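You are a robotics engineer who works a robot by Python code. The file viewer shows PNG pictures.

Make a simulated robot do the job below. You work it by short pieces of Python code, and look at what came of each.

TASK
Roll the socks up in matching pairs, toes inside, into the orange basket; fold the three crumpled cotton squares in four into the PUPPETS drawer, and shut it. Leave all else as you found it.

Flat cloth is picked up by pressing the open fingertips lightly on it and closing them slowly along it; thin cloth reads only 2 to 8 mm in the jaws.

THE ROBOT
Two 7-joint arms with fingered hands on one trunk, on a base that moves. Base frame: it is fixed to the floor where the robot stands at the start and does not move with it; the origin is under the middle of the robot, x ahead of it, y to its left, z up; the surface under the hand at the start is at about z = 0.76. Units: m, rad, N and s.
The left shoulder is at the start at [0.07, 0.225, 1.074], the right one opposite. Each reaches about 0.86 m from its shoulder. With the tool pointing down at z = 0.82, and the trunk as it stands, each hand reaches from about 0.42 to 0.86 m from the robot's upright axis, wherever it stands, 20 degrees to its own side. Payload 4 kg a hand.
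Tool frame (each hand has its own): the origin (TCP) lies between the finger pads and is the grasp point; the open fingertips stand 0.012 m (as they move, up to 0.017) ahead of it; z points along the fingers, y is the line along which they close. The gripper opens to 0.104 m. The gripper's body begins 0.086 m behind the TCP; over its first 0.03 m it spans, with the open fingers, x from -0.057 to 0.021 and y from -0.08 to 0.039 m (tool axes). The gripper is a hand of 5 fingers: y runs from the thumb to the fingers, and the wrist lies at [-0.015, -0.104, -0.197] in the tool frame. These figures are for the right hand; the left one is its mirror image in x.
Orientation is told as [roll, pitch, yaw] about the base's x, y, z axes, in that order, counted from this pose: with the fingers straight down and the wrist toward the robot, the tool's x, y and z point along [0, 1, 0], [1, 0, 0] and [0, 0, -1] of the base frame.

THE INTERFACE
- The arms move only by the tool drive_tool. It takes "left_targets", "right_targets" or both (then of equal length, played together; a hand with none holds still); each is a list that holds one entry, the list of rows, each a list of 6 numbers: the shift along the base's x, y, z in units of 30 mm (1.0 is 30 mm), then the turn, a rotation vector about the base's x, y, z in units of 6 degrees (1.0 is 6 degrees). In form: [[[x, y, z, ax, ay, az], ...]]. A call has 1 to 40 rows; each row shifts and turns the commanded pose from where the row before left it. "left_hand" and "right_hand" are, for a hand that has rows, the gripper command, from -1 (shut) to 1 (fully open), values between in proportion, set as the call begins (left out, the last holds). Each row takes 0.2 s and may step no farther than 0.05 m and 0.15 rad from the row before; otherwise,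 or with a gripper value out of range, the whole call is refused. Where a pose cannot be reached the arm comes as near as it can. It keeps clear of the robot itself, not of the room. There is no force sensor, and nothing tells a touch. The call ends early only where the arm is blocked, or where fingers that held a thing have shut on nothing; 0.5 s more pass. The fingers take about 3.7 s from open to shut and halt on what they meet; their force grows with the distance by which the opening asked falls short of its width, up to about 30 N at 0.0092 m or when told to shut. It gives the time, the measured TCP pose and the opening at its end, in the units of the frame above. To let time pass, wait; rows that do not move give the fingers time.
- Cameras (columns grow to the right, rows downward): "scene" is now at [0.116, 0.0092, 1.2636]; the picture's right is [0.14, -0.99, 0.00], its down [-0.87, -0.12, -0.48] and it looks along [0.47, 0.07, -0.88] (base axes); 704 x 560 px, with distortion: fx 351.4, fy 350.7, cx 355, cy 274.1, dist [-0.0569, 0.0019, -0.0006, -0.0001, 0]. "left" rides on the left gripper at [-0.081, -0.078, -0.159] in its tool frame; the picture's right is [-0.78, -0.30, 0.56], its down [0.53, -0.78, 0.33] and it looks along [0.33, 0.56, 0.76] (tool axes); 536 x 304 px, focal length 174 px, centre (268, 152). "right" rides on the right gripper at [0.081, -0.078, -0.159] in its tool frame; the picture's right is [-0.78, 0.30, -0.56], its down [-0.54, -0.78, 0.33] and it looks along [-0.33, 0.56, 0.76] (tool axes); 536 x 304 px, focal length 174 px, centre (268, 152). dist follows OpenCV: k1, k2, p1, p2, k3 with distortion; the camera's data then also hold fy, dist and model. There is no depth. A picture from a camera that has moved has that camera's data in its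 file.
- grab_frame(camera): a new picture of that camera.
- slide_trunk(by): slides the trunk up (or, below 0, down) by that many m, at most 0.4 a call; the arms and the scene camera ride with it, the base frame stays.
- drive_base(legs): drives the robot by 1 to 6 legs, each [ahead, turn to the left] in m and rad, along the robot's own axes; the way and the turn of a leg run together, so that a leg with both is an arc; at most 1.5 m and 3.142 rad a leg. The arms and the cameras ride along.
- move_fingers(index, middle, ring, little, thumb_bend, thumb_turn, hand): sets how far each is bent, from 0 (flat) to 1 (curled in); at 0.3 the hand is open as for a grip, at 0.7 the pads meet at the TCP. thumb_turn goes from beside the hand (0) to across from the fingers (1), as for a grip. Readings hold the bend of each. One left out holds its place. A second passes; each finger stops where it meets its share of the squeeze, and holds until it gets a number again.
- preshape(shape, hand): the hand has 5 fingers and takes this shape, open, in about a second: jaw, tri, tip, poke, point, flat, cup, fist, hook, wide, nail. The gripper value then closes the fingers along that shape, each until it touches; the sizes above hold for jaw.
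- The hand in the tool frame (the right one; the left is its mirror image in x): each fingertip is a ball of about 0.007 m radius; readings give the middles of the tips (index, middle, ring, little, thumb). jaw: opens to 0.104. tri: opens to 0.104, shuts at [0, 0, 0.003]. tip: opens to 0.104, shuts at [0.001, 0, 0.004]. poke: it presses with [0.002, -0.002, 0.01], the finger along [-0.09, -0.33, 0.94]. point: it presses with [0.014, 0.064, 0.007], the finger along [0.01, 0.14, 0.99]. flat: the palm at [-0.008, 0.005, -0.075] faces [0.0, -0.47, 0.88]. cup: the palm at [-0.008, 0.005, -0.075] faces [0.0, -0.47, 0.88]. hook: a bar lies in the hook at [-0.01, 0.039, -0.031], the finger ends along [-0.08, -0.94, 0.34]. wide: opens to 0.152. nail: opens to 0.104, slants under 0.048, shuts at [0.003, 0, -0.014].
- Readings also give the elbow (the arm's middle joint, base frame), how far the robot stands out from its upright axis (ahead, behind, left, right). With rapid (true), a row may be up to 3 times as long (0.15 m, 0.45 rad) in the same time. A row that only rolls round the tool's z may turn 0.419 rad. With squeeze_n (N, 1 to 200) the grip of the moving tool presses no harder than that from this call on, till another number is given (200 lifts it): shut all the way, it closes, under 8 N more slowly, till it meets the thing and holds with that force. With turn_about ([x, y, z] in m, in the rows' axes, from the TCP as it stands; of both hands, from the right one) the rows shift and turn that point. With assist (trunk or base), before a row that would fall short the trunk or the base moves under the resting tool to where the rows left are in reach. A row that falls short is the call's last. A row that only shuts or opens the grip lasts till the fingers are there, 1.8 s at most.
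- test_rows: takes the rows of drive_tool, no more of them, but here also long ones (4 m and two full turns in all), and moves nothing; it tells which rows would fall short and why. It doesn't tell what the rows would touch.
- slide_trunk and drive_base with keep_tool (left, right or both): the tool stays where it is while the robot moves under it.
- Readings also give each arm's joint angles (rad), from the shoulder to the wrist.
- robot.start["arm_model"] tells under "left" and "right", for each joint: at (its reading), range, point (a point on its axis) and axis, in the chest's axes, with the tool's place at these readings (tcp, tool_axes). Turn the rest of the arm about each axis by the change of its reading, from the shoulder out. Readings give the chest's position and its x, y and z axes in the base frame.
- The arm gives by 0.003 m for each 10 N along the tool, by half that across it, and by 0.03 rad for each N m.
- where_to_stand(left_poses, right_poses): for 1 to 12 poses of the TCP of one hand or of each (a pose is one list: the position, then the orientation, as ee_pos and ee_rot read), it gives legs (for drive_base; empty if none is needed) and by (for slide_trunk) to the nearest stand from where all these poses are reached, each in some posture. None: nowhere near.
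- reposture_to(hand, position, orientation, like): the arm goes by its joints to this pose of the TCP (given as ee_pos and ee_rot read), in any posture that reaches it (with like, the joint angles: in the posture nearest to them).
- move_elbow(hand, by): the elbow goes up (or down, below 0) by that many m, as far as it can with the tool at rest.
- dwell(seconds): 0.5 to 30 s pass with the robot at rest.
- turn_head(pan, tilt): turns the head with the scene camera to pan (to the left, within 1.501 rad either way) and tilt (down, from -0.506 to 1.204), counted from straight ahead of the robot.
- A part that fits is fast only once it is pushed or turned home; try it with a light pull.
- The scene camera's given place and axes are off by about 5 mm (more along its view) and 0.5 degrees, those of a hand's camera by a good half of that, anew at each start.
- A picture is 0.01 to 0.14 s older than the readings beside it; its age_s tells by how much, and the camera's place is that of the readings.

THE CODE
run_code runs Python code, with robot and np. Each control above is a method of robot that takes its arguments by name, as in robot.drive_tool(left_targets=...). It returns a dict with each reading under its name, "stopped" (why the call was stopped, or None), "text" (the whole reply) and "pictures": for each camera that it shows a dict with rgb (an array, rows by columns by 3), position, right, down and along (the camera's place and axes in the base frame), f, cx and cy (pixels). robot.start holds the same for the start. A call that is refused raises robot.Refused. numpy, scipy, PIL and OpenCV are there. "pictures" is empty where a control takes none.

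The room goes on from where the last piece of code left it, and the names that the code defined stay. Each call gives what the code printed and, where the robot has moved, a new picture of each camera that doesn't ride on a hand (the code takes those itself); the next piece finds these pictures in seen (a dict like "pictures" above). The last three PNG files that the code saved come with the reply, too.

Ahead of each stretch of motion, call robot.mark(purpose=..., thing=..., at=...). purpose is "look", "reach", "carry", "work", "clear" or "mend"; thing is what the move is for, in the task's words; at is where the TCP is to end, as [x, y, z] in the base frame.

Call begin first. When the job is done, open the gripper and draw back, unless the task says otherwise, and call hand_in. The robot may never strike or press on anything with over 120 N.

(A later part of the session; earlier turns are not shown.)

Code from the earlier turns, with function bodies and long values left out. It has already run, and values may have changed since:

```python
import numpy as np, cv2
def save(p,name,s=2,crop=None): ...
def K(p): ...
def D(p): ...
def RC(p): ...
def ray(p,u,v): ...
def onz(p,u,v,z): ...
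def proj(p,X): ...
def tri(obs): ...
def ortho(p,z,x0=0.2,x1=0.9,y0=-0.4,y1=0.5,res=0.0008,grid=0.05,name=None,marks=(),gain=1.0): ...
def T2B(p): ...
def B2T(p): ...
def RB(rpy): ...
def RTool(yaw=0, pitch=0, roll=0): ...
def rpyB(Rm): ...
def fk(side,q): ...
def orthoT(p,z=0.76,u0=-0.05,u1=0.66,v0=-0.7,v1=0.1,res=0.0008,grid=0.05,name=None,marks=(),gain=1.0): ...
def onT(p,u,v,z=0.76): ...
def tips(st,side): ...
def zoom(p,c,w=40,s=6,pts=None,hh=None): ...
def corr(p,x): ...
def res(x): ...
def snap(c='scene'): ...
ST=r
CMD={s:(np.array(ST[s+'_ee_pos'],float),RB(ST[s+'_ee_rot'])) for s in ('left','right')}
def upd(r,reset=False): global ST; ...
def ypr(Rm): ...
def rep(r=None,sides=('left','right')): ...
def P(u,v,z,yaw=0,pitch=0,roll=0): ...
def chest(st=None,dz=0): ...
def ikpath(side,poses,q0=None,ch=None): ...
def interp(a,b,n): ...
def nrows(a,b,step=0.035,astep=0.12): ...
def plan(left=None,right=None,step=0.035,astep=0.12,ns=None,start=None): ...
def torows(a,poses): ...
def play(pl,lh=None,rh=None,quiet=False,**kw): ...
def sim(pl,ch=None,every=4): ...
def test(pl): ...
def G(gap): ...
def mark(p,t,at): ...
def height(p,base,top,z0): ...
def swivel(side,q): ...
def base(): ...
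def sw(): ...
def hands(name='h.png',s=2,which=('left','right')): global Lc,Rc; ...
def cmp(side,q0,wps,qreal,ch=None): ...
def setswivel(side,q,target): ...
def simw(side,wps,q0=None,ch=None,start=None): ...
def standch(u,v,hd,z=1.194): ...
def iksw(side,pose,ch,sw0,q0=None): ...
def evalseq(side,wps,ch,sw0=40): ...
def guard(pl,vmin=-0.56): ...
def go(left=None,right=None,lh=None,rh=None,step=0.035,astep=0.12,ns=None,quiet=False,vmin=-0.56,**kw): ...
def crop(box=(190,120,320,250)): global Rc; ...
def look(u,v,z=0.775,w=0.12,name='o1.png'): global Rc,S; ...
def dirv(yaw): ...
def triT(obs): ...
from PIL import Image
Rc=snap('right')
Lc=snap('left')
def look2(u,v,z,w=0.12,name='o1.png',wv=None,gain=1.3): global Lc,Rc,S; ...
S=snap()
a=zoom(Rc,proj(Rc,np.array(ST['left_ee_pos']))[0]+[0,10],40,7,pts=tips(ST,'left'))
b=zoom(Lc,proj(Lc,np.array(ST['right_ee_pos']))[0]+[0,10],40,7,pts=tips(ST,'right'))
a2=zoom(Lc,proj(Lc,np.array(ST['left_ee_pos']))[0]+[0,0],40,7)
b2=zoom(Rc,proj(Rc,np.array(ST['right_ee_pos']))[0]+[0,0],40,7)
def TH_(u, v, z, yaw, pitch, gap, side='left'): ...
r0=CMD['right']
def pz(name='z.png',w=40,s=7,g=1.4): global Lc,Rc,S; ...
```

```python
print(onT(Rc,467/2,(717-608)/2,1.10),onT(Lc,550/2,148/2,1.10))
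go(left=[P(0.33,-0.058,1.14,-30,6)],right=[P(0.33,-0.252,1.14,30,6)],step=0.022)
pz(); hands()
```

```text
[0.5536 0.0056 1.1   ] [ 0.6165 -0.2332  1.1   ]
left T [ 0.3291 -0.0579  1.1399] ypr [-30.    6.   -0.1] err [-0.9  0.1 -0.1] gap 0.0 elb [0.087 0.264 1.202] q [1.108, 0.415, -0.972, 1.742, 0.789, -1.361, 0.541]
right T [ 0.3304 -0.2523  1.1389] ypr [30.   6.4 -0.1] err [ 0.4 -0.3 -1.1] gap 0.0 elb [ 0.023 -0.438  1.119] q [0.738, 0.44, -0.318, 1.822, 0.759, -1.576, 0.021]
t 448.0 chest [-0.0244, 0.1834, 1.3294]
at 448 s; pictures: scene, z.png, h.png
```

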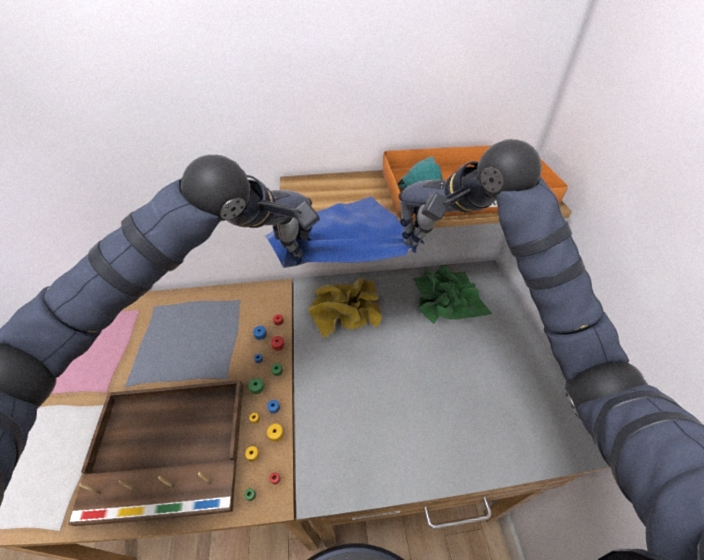

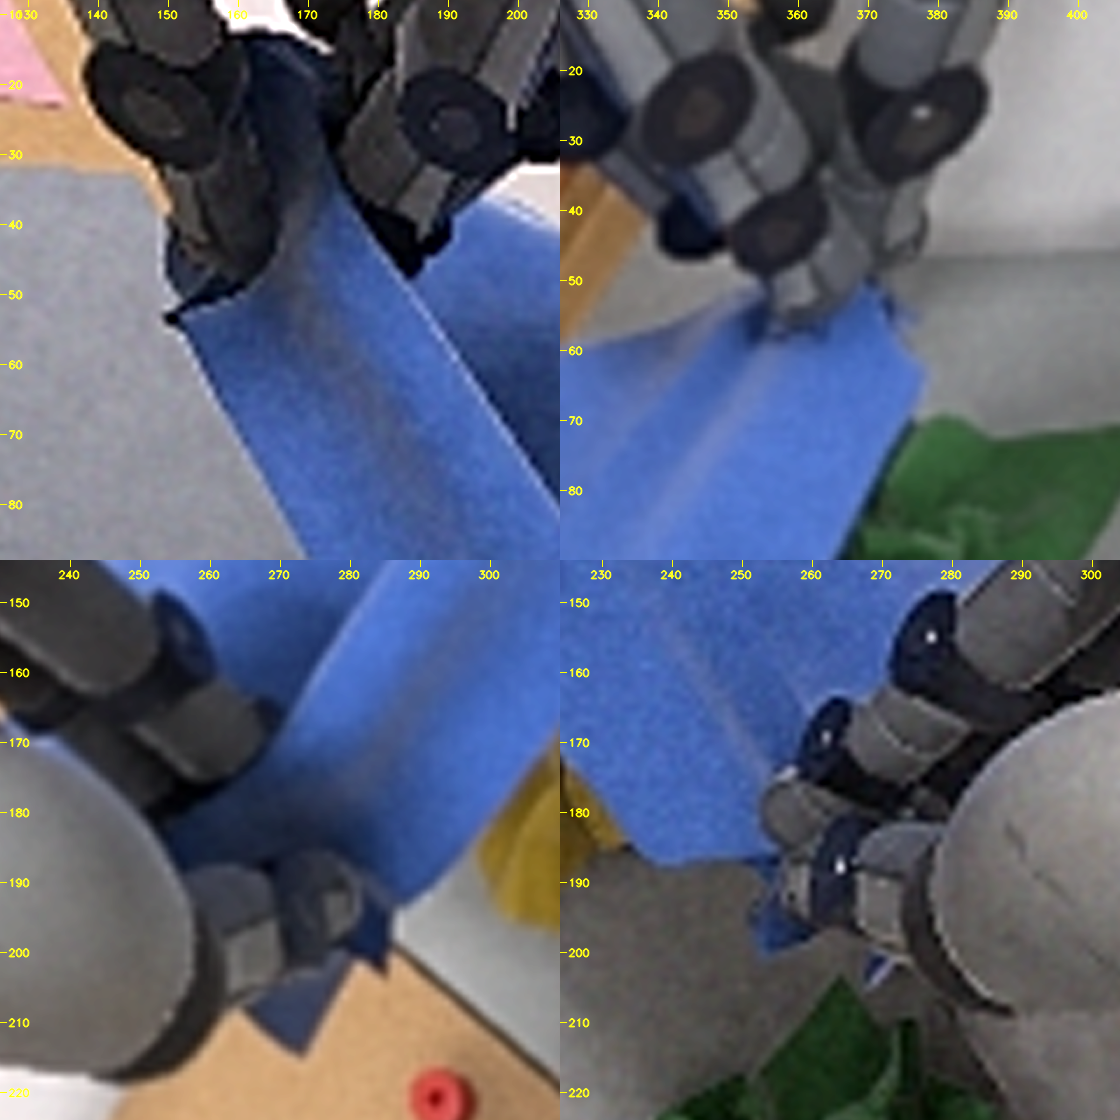

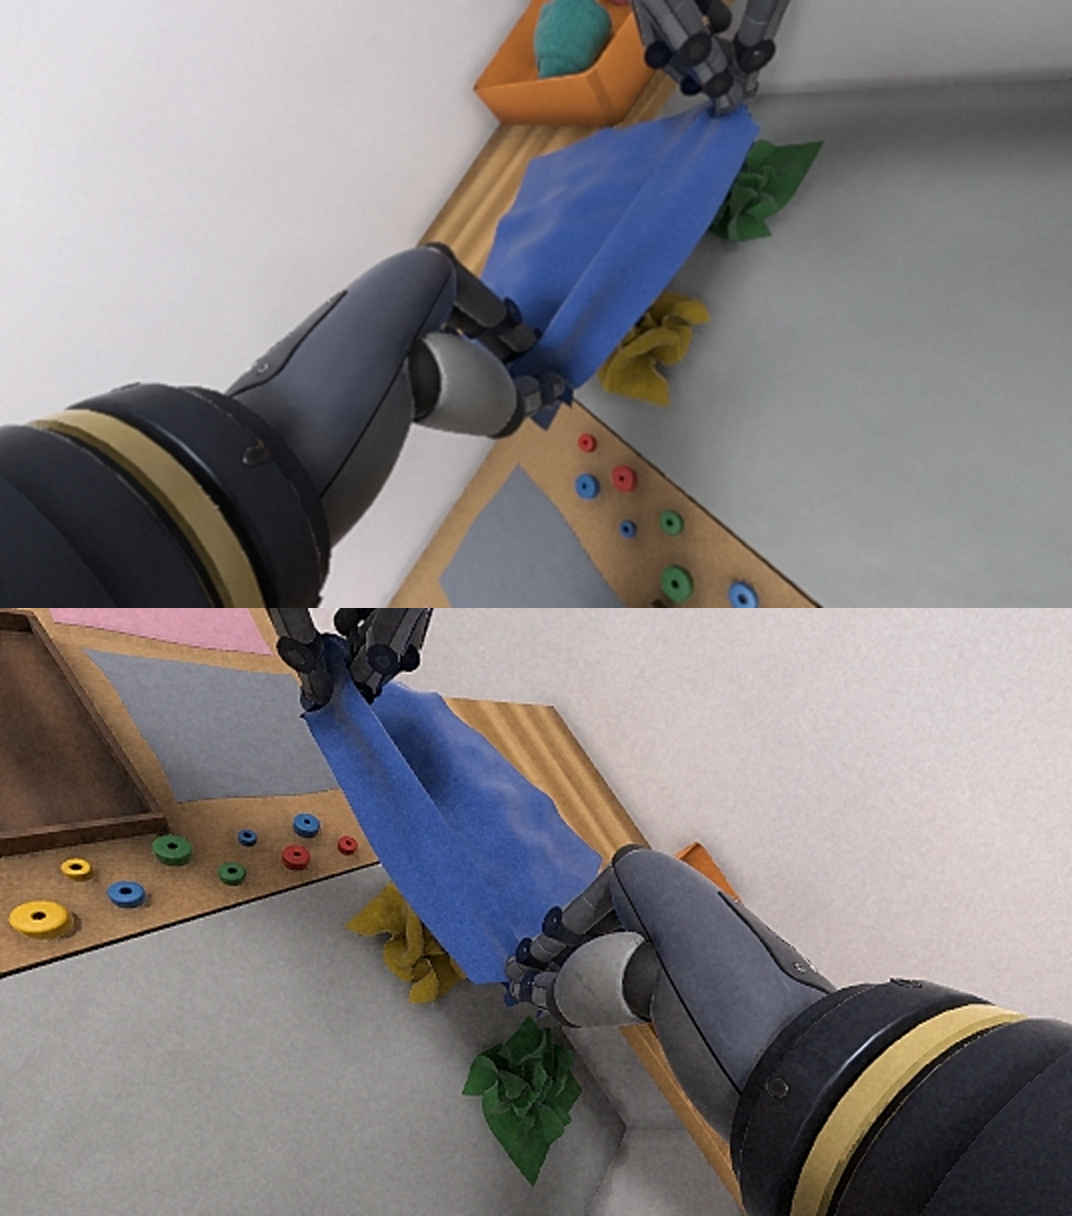

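```python
go(left=[P(0.31,-0.066,1.115,-30,6)],right=[P(0.31,-0.252,1.115,30,6)],step=0.015,quiet=True)
upd(robot.drive_base(legs=[[-0.15,0]]),True); print(ST['stopped'],base()); rep(); sw()
pz(); hands()
```

```text
None (array([-0.4141, -0.0757]), -0.47)
left T [ 0.1589 -0.0667  1.116 ] ypr [-30.2   6.   -0.1] err [0. 0. 0.] gap 0.0 elb [-0.072  0.266  1.186] q [1.051, 0.422, -0.998, 1.806, 0.731, -1.353, 0.59]
right T [ 0.1587 -0.2529  1.1147] ypr [29.9  6.3 -0.1] err [0. 0. 0.] gap 0.0 elb [-0.151 -0.446  1.102] q [0.642, 0.463, -0.309, 1.901, 0.745, -1.548, 0.037]
t 451.6 chest [-0.1684, 0.1378, 1.3294]
swivel [57.3, 31.6]
at 453 s; pictures: scene, z.png, h.png
```

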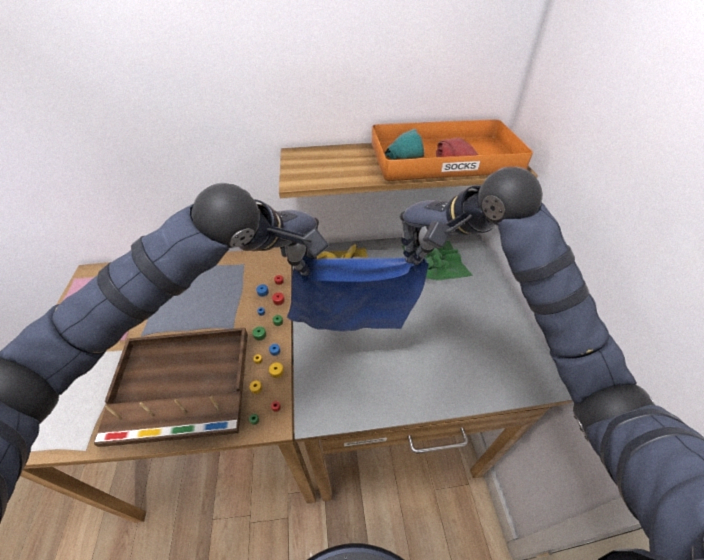

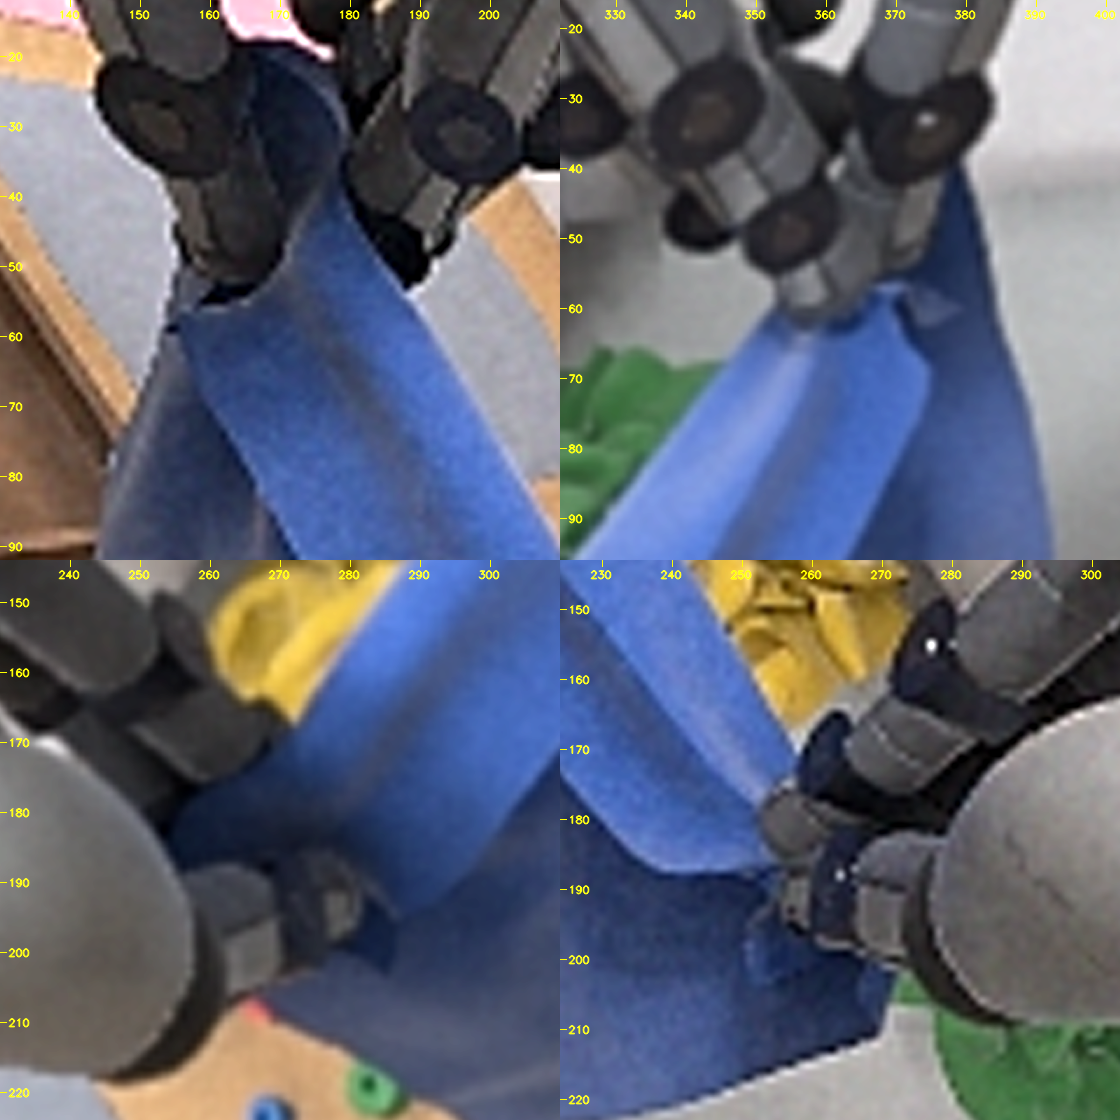

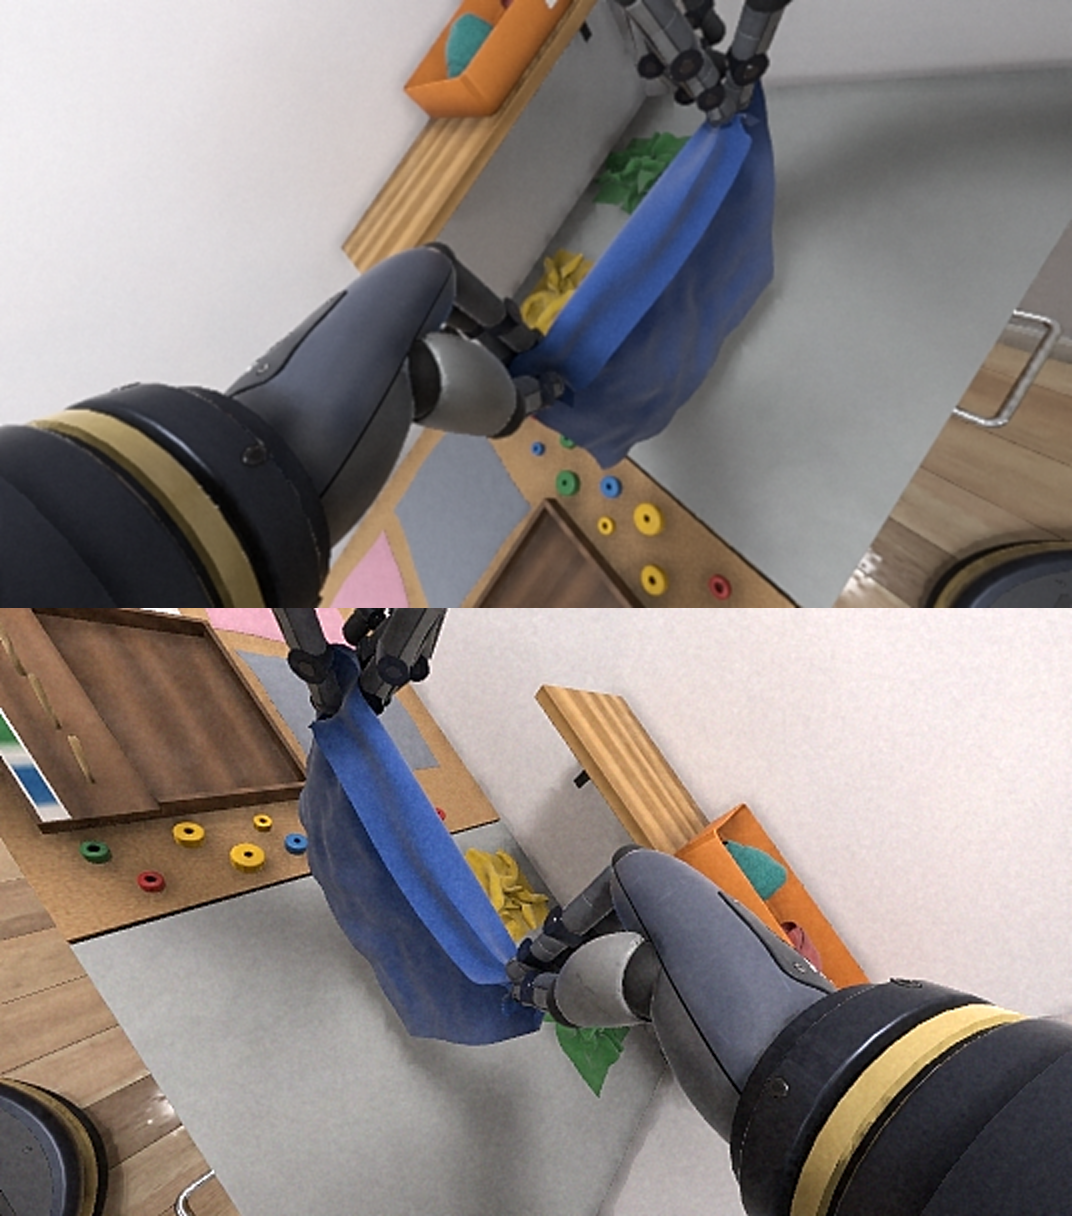

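```python
print(triT([(S,288,318),(Lc,303,234)]))
print(triT([(S,402,328),(Lc,386,142.5),(Rc,205.5,214)]))
Image.fromarray(np.clip(zoom(S,(357,292),80,7,hh=50)*1.4,0,255).astype(np.uint8)).save('z.png')
# drawer handle, seen in the same pictures
print(triT([(S,413,450),(Lc,1000/2,424/2)]), triT([(S,467,442),(Lc,1057/2,322/2)]))
Image.fromarray(np.clip(zoom(S,(440,440),150,4,hh=70)*1.2,0,255).astype(np.uint8)).save('z2.png')
```

```text
(array([ 0.1584, -0.017 ,  0.9749]), [0.0005, 0.0005])
(array([ 0.1642, -0.2548,  0.8861]), [0.0043, 0.0101, 0.0071])
(array([-0.0358, -0.2605,  0.6889]), [0.0006, 0.0006]) (array([-0.0338, -0.3916,  0.678 ]), [0.0012, 0.0012])
at 453 s; pictures: z.png, z2.png
```

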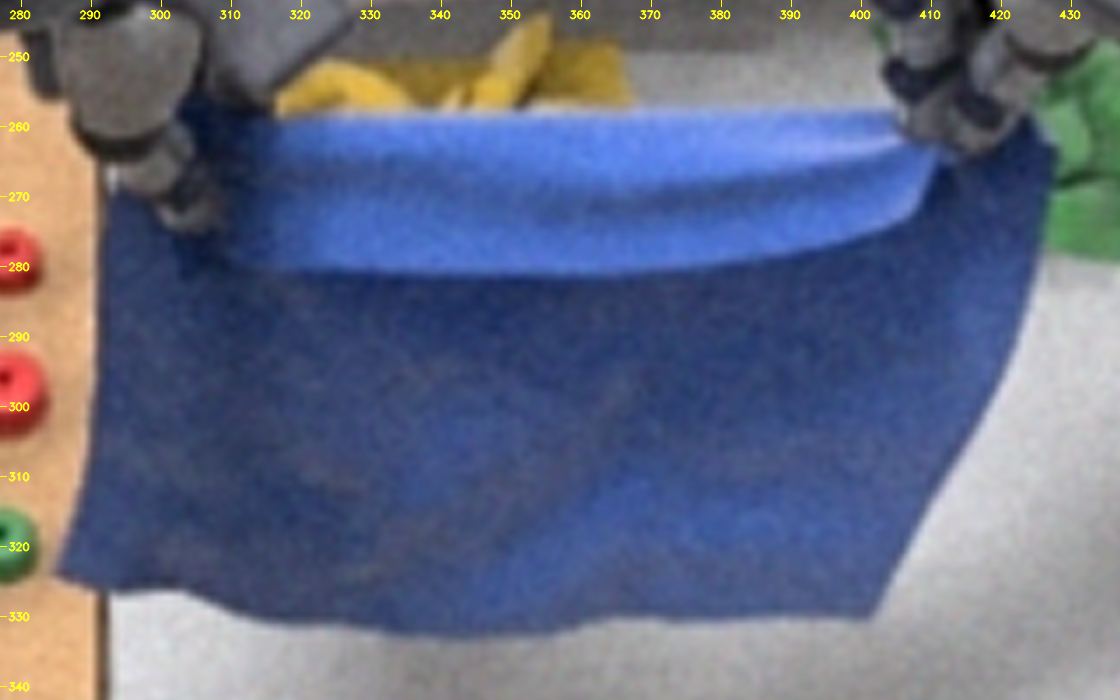

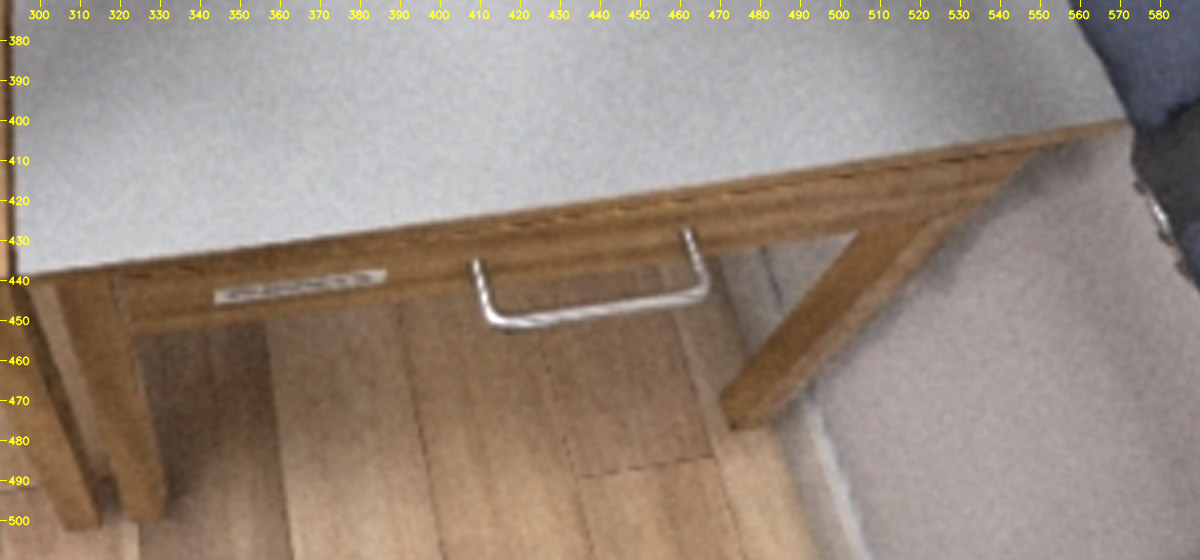

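```python
BL=triT([(S,285.3,324),(Lc,303,234)]); BR=triT([(S,402,330),(Lc,386,142.5)]); BR2=triT([(S,402,330),(Rc,205.5,214)]); print(BL,BR,BR2)
def zp(p,c,w,s,hh,X=()):
    im=zoom(p,c,w,s,hh=hh); x0=int(c[0]-w);y0=int(c[1]-hh)
    im=np.clip(im*1.4,0,255).astype(np.uint8)
    for x in X:
        q=proj(p,T2B(x))[0]; cv2.circle(im,(int((q[0]-x0)*s),int((q[1]-y0)*s)),5,(255,0,0),1,cv2.LINE_AA)
    return im
Image.fromarray(np.hstack([zp(Lc,(325,140),80,4,110,[BL[0],BR[0],BR2[0]]),zp(Rc,(210,120),80,4,110,[BL[0],BR[0],BR2[0]])])).save('z.png')
def vert(p,u0,v0,v1,z0,z1,res=0.0006,gain=1.4):
    vs=np.arange(v1,v0,-res); zs=np.arange(z1,z0,-res); Z,V=np.meshgrid(zs,vs,indexing='ij')
    uv=proj(p,T2B(np.stack([np.full(V.size,u0),V.ravel(),Z.ravel()],1))).astype(np.float32)
    im=np.clip(cv2.remap(np.asarray(p['rgb']),uv[:,0].reshape(V.shape),uv[:,1].reshape(V.shape),cv2.INTER_CUBIC)*gain,0,255).astype(np.uint8)
    for z in np.arange(np.ceil(z0/0.05)*0.05,z1,0.05): i=int((z1-z)/res); cv2.line(im,(0,i),(im.shape[1],i),(200,200,200),1); cv2.putText(im,'%.2f'%z,(2,i-2),0,0.45,(255,255,0),1)
    for v in np.arange(np.ceil(v0/0.05)*0.05,v1,0.05): j=int((v1-v)/res); cv2.line(im,(j,0),(j,im.shape[0]),(200,200,200),1); cv2.putText(im,'%.2f'%v,(j+2,14),0,0.45,(255,255,0),1)
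    return im
Image.fromarray(np.hstack([vert(p,0.165,-0.32,0.02,0.84,1.16,0.0007) for p in (Lc,S,Rc)])).save('o1.png')
```

```text
(array([ 0.1764, -0.0059,  0.9318]), [0.001, 0.001]) (array([ 0.1565, -0.2525,  0.8887]), [0.0048, 0.0048]) (array([ 0.1768, -0.2598,  0.8664]), [0.0034, 0.0034])
at 453 s; pictures: z.png, o1.png
```

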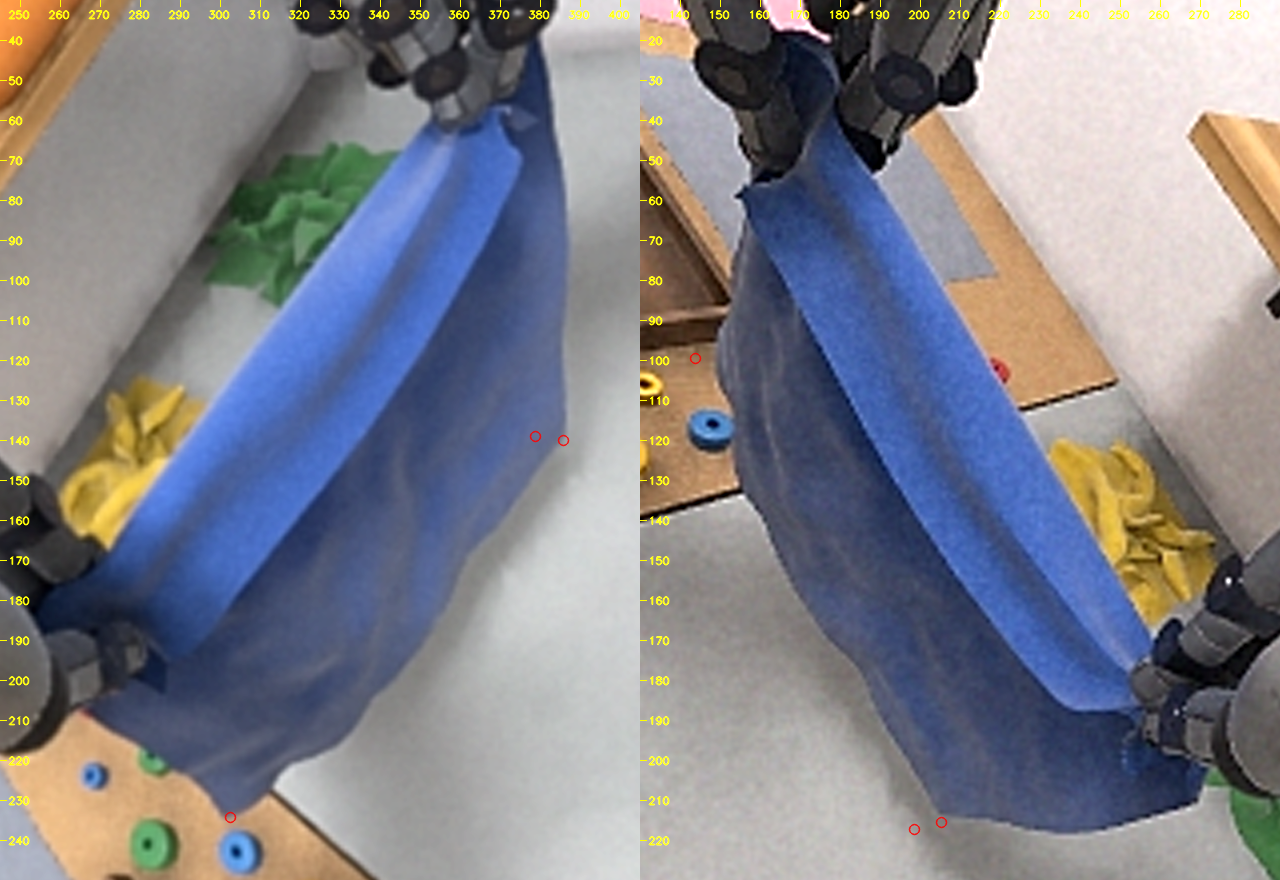

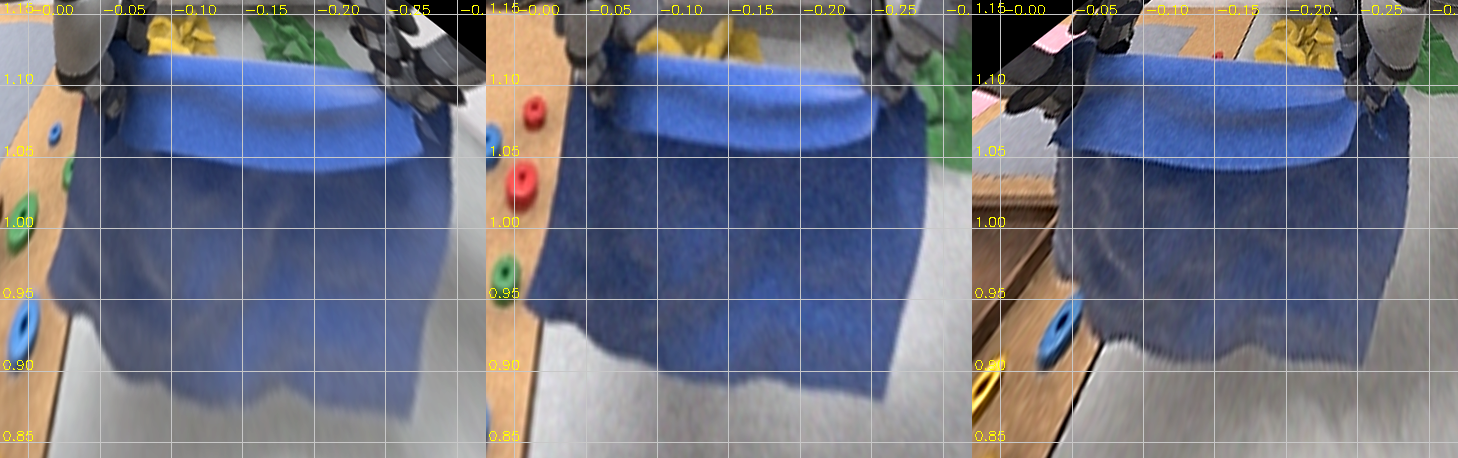

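```python
Lc=snap('left'); Rc=snap('right'); S=snap()
Image.fromarray(np.hstack([vert(p,0.168,-0.32,0.02,0.84,1.16,0.0007) for p in (Lc,S,Rc)])).save('o1.png')
Image.fromarray(np.hstack([zp(Lc,(325,140),80,4,110),zp(Rc,(210,120),80,4,110)])).save('z.png')
Image.fromarray(zp(S,(357,292),80,7,50)).save('z2.png')
```

```text
at 455 s; pictures: o1.png, z.png, z2.png
```

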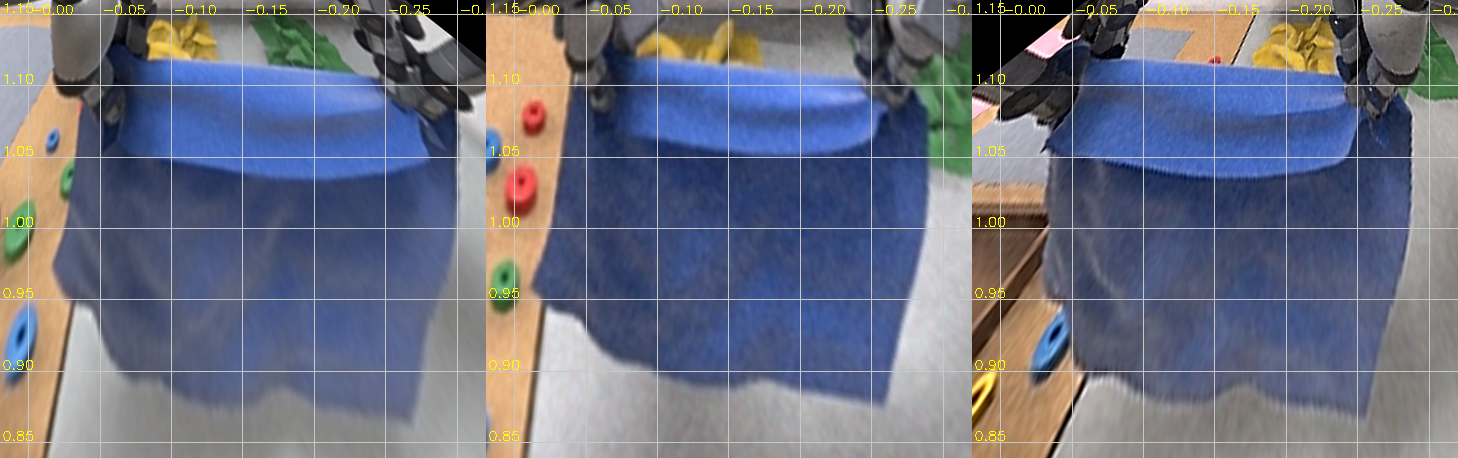

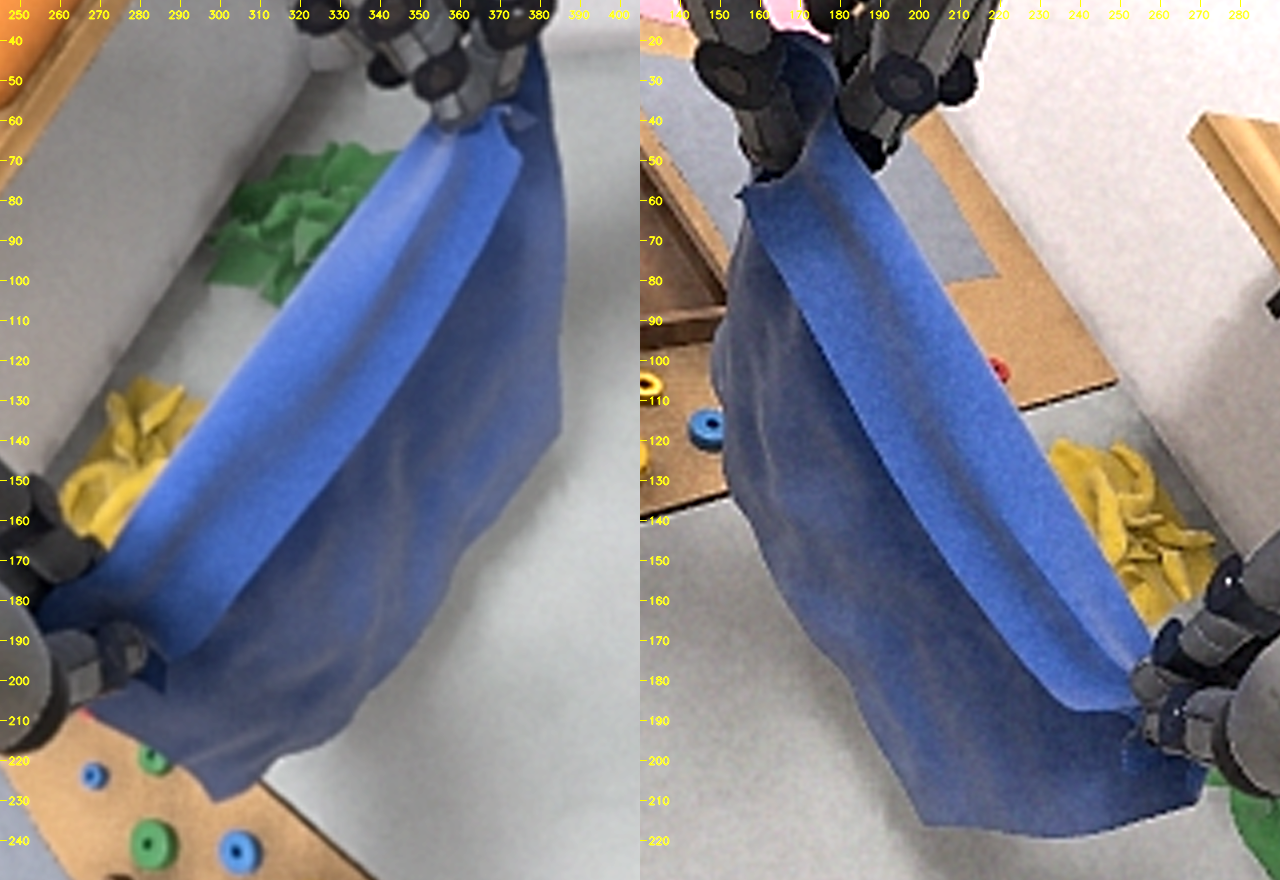

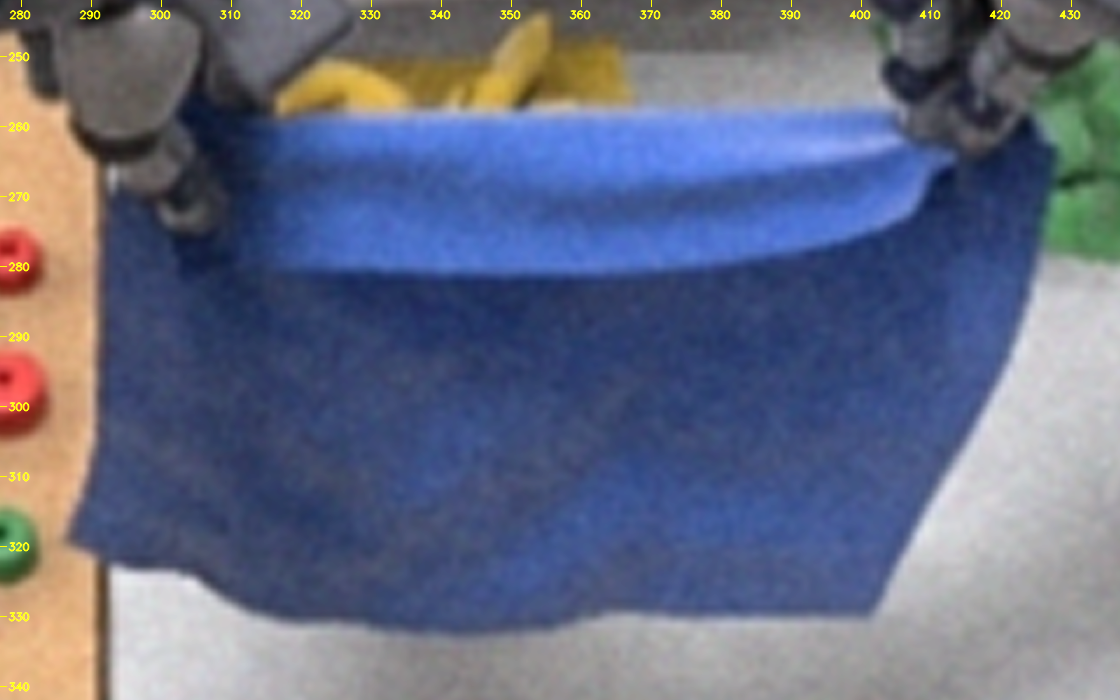

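```python
print('BL',triT([(S,287,319.3),(Lc,299,230)]),triT([(S,287,319.3),(Lc,299,230),(Rc,147.5,104)]))
print('BR',triT([(S,402,329.8),(Lc,385,138),(Rc,200.5,216)]))
print('mid',triT([(S,364,329.5),(Lc,361,167),(Rc,181,179)]))
print('hem R',triT([(S,407,272.5),(Lc,375,68),(Rc,238,187)]))
print('hem L',triT([(Lc,293,194),(Rc,156,60)]))
```

```text
BL (array([ 0.1831, -0.0093,  0.9396]), [0.0003, 0.0003]) (array([ 0.1854, -0.0091,  0.9294]), [0.0043, 0.0032, 0.0071])
BR (array([ 0.1585, -0.2542,  0.893 ]), [0.0021, 0.0002, 0.002])
mid (array([ 0.1605, -0.1727,  0.9091]), [0.0029, 0.0031, 0.0012])
hem R (array([ 0.1405, -0.2403,  1.0959]), [0.0015, 0.0012, 0.0007])
hem L (array([ 0.1417, -0.0718,  1.0969]), [0.0011, 0.0011])
at 455 s; pictures: none, as the robot has not moved
```

```python
wl=[P(0.07,-0.06,1.03,-32,4),P(-0.012,-0.057,0.965,-35,0),P(-0.022,-0.057,0.928,-35,0),P(0.05,-0.057,0.895,-35,0),P(0.13,-0.057,0.845,-33,2),P(0.19,-0.057,0.812,-32,2)]
wr=[P(0.07,-0.245,1.05,32,4),P(-0.012,-0.24,0.995,35,0),P(-0.022,-0.24,0.957,35,0),P(0.06,-0.24,0.92,35,0),P(0.15,-0.24,0.86,33,2),P(0.22,-0.24,0.815,32,2)]
print([round(float(np.linalg.norm(a[0]-b[0])),4) for a,b in zip(wl,wr)])
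q=simw('left',wl); q=simw('right',wr)
test(plan(wl,wr,0.03))
```

```text
[0.1861, 0.1854, 0.1853, 0.185, 0.1847, 0.1855]
  [ 0.07 -0.06  1.03] [-32.   4.   0.] q [ 0.83  0.53 -1.1   2.05  0.55 -1.32  0.71] sw 58.4 elb [-0.12  0.3   1.14] minv 0.269 wr [-0.02  0.02  1.22] 
  [-0.012 -0.057  0.965] [-35.  -0.   0.] q [ 0.66  0.58 -1.22  2.18  0.4  -1.31  0.77] sw 57.4 elb [-0.16  0.31  1.11] minv 0.300 wr [-0.09  0.02  1.16] 
  [-0.022 -0.057  0.928] [-35.  -0.   0.] q [ 0.59  0.59 -1.26  2.13  0.31 -1.23  0.78] sw 56.7 elb [-0.18  0.31  1.1 ] minv 0.313 wr [-0.1   0.02  1.13] 
  [ 0.05  -0.057  0.895] [-35.  -0.   0.] q [ 0.66  0.53 -1.24  1.85  0.41 -1.05  0.67] sw 59.9 elb [-0.16  0.3   1.1 ] minv 0.296 wr [-0.03  0.02  1.09] 
  [ 0.13  -0.057  0.845] [-33.   2.   0.] q [ 0.71  0.41 -1.24  1.46  0.47 -0.81  0.56] sw 61.3 elb [-0.14  0.26  1.1 ] minv 0.260 wr [0.04 0.02 1.04] 
  [ 0.19  -0.057  0.812] [-32.   2.   0.] q [ 0.79  0.27 -1.27  1.08  0.61 -0.63  0.4 ] sw 63.3 elb [-0.11  0.21  1.11] minv 0.215 wr [0.1  0.01 1.01] 
  [ 0.07  -0.245  1.05 ] [32.  4.  0.] q [ 0.34  0.53 -0.3   2.16  0.7  -1.5   0.08] sw 35.3 elb [-0.23 -0.47  1.07] minv -0.467 wr [-0.02 -0.32  1.24] 
  [-0.012 -0.24   0.995] [35. -0.  0.] q [ 0.07  0.6  -0.32  2.32  0.63 -1.44  0.09] sw 38.9 elb [-0.31 -0.48  1.05] minv -0.485 wr [-0.09 -0.31  1.19] 
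  [-0.022 -0.24   0.957] [35. -0.  0.] q [-0.03  0.6  -0.33  2.28  0.56 -1.31  0.05] sw 39.6 elb [-0.34 -0.48  1.05] minv -0.485 wr [-0.1  -0.31  1.15] 
  [ 0.06 -0.24  0.92] [35. -0.  0.] q [ 0.16  0.51 -0.4   1.95  0.6  -1.22 -0.07] sw 37.0 elb [-0.28 -0.46  1.04] minv -0.481 wr [-0.02 -0.31  1.12] 
  [ 0.15 -0.24  0.86] [33.  2.  0.] q [ 0.34  0.38 -0.44  1.5   0.63 -0.99 -0.23] sw 33.6 elb [-0.23 -0.42  1.04] minv -0.454 wr [ 0.06 -0.31  1.05] 
  [ 0.22  -0.24   0.815] [32.  2.  0.] q [ 0.54  0.25 -0.47  1.03  0.71 -0.81 -0.43] sw 30.9 elb [-0.16 -0.38  1.06] minv -0.414 wr [ 0.13 -0.31  1.01] 
every row is in reach
at 455 s; pictures: scene
```

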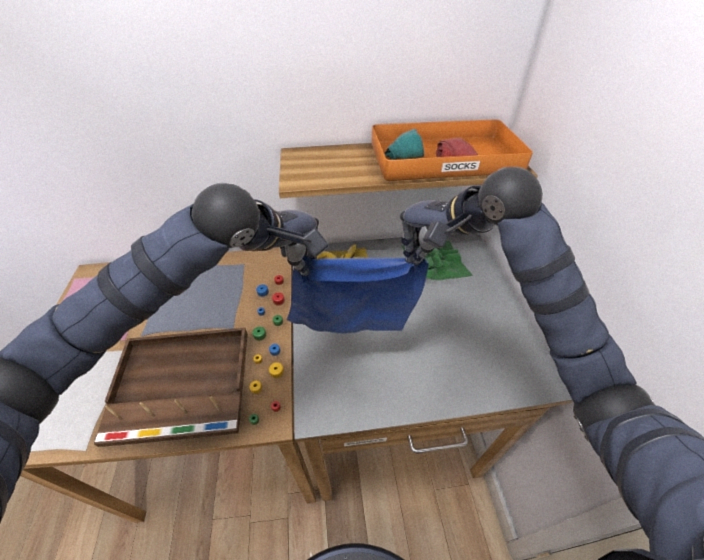

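```python
wl=[P(0.07,-0.064,1.03,-32,4),P(-0.02,-0.062,0.972,-35,0),P(-0.034,-0.062,0.93,-35,0),P(0.05,-0.062,0.895,-35,0),P(0.13,-0.062,0.845,-33,2),P(0.182,-0.062,0.815,-32,2)]
wr=[P(0.07,-0.249,1.05,32,4),P(-0.015,-0.245,1.0,35,0),P(-0.026,-0.245,0.958,35,0),P(0.06,-0.245,0.92,35,0),P(0.15,-0.245,0.86,33,2),P(0.212,-0.245,0.818,32,2)]
mark('work','blue cotton square',wr[-1])
go(wl,wr,step=[0.026,0.024,0.012,0.02,0.02,0.018])
look2(0.11,-0.16,0.759,0.15,wv=0.17); hands()
```

```text
left T [ 0.1825 -0.0632  0.8154] ypr [-32.1   2.    0.1] err [ 0.5 -1.2  0.4] gap 0.0 elb [-0.113  0.217  1.105] q [0.78, 0.276, -1.267, 1.129, 0.571, -0.656, 0.445]
right T [ 0.2129 -0.2449  0.8179] ypr [32.   1.9  0. ] err [ 0.9  0.1 -0.1] gap 0.0 elb [-0.172 -0.387  1.061] q [0.517, 0.281, -0.475, 1.082, 0.712, -0.827, -0.408]
t 461.5 chest [-0.1674, 0.1384, 1.3301]
at 462 s; pictures: scene, o1.png, h.png
```

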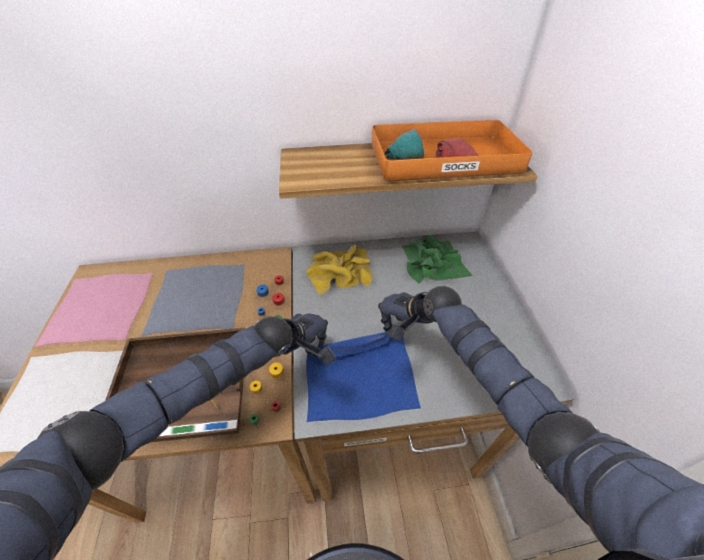

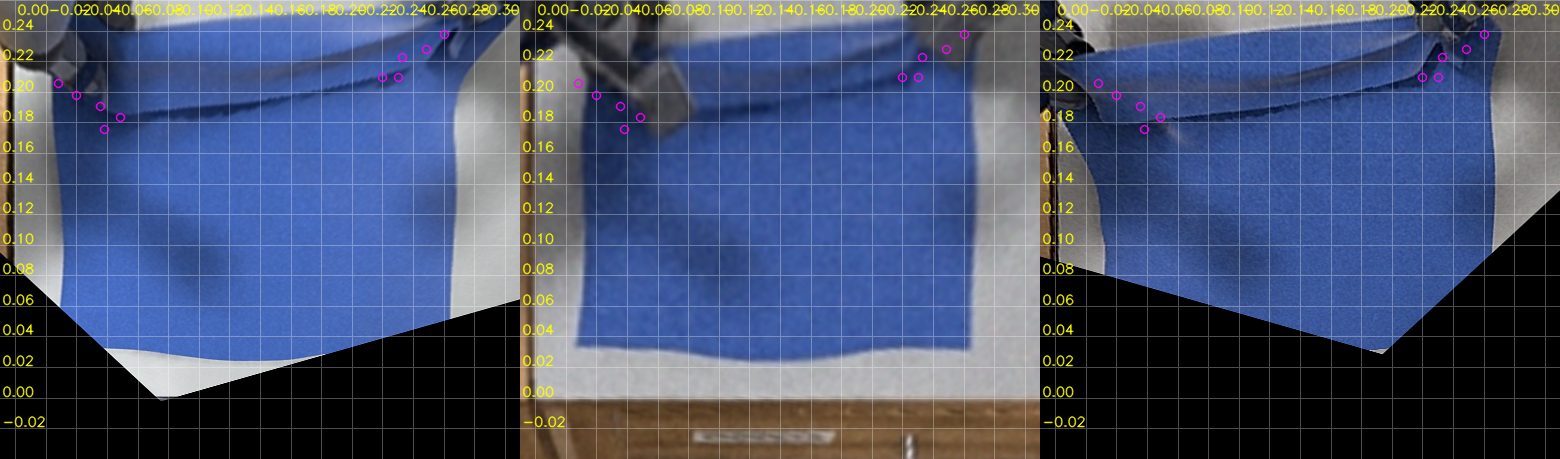

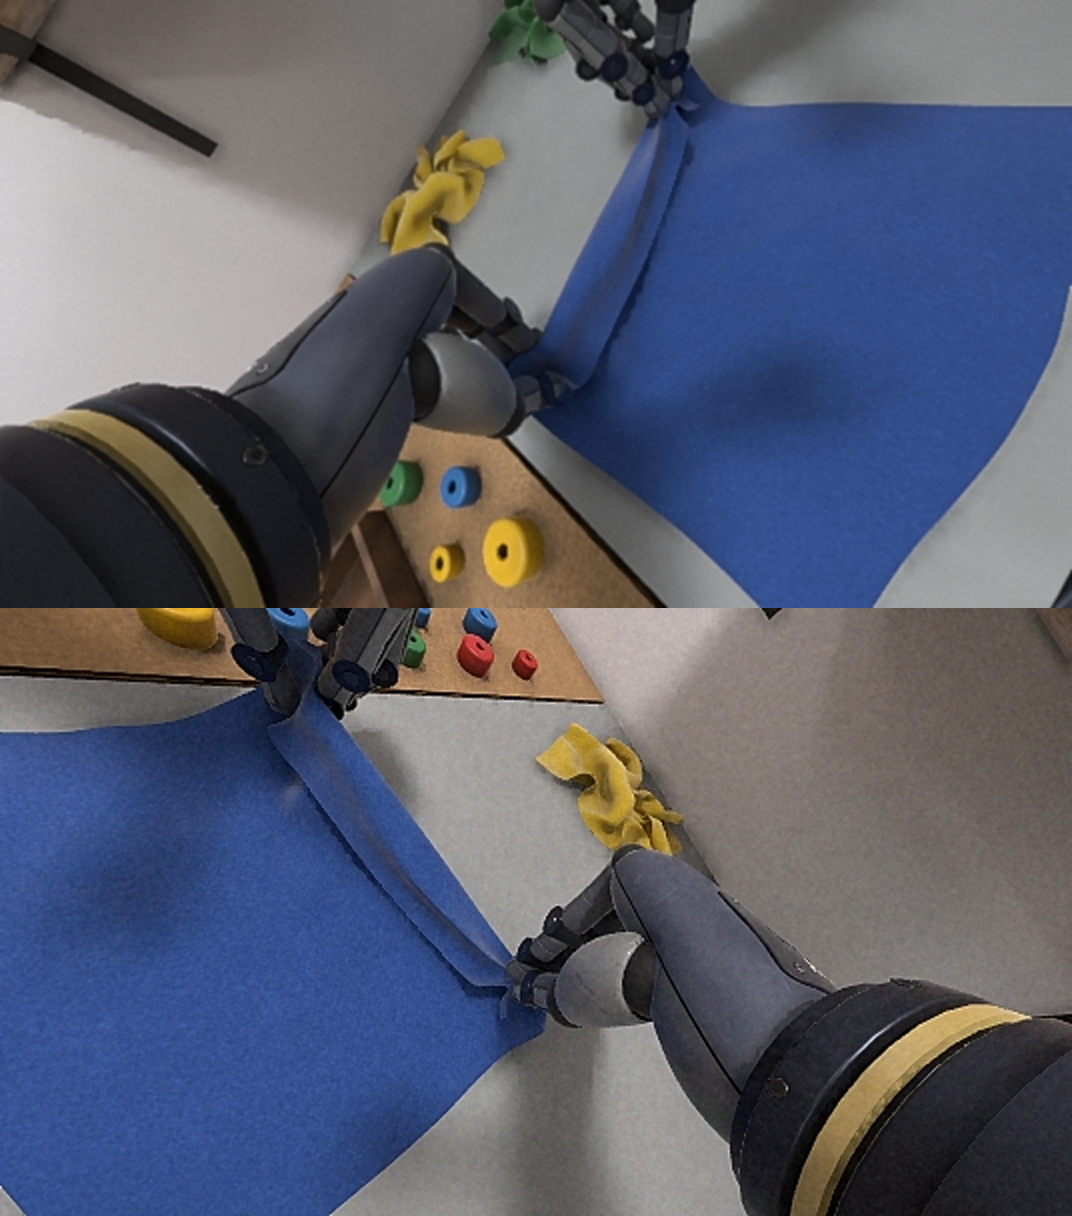

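```python
wl=[P(0.155,-0.062,0.818,-32,2),P(0.125,-0.061,0.808,-33,2),P(0.098,-0.060,0.795,-34,0)]
wr=[P(0.16,-0.245,0.84,32,2),P(0.112,-0.244,0.824,33,2),P(0.068,-0.243,0.797,34,0)]
mark('work','blue cotton square',wr[-1])
go(wl,wr,step=[0.016,0.016,0.013])
look2(0.10,-0.16,0.762,0.11,wv=0.16); hands(); pz()
```

```text
left T [ 0.0987 -0.0605  0.7946] ypr [-34.2  -0.1   0.1] err [ 0.7 -0.5 -0.4] gap 0.0 elb [-0.155  0.251  1.08 ] q [0.628, 0.38, -1.264, 1.4, 0.396, -0.754, 0.564]
right T [ 0.0684 -0.2435  0.797 ] ypr [34.   0.2 -0.1] err [ 0.4 -0.5  0. ] gap 0.0 elb [-0.297 -0.433  1.029] q [0.101, 0.424, -0.447, 1.606, 0.562, -0.878, -0.225]
t 465.0 chest [-0.1671, 0.1383, 1.3298]
at 465 s; pictures: scene, o1.png, h.png, z.png
```

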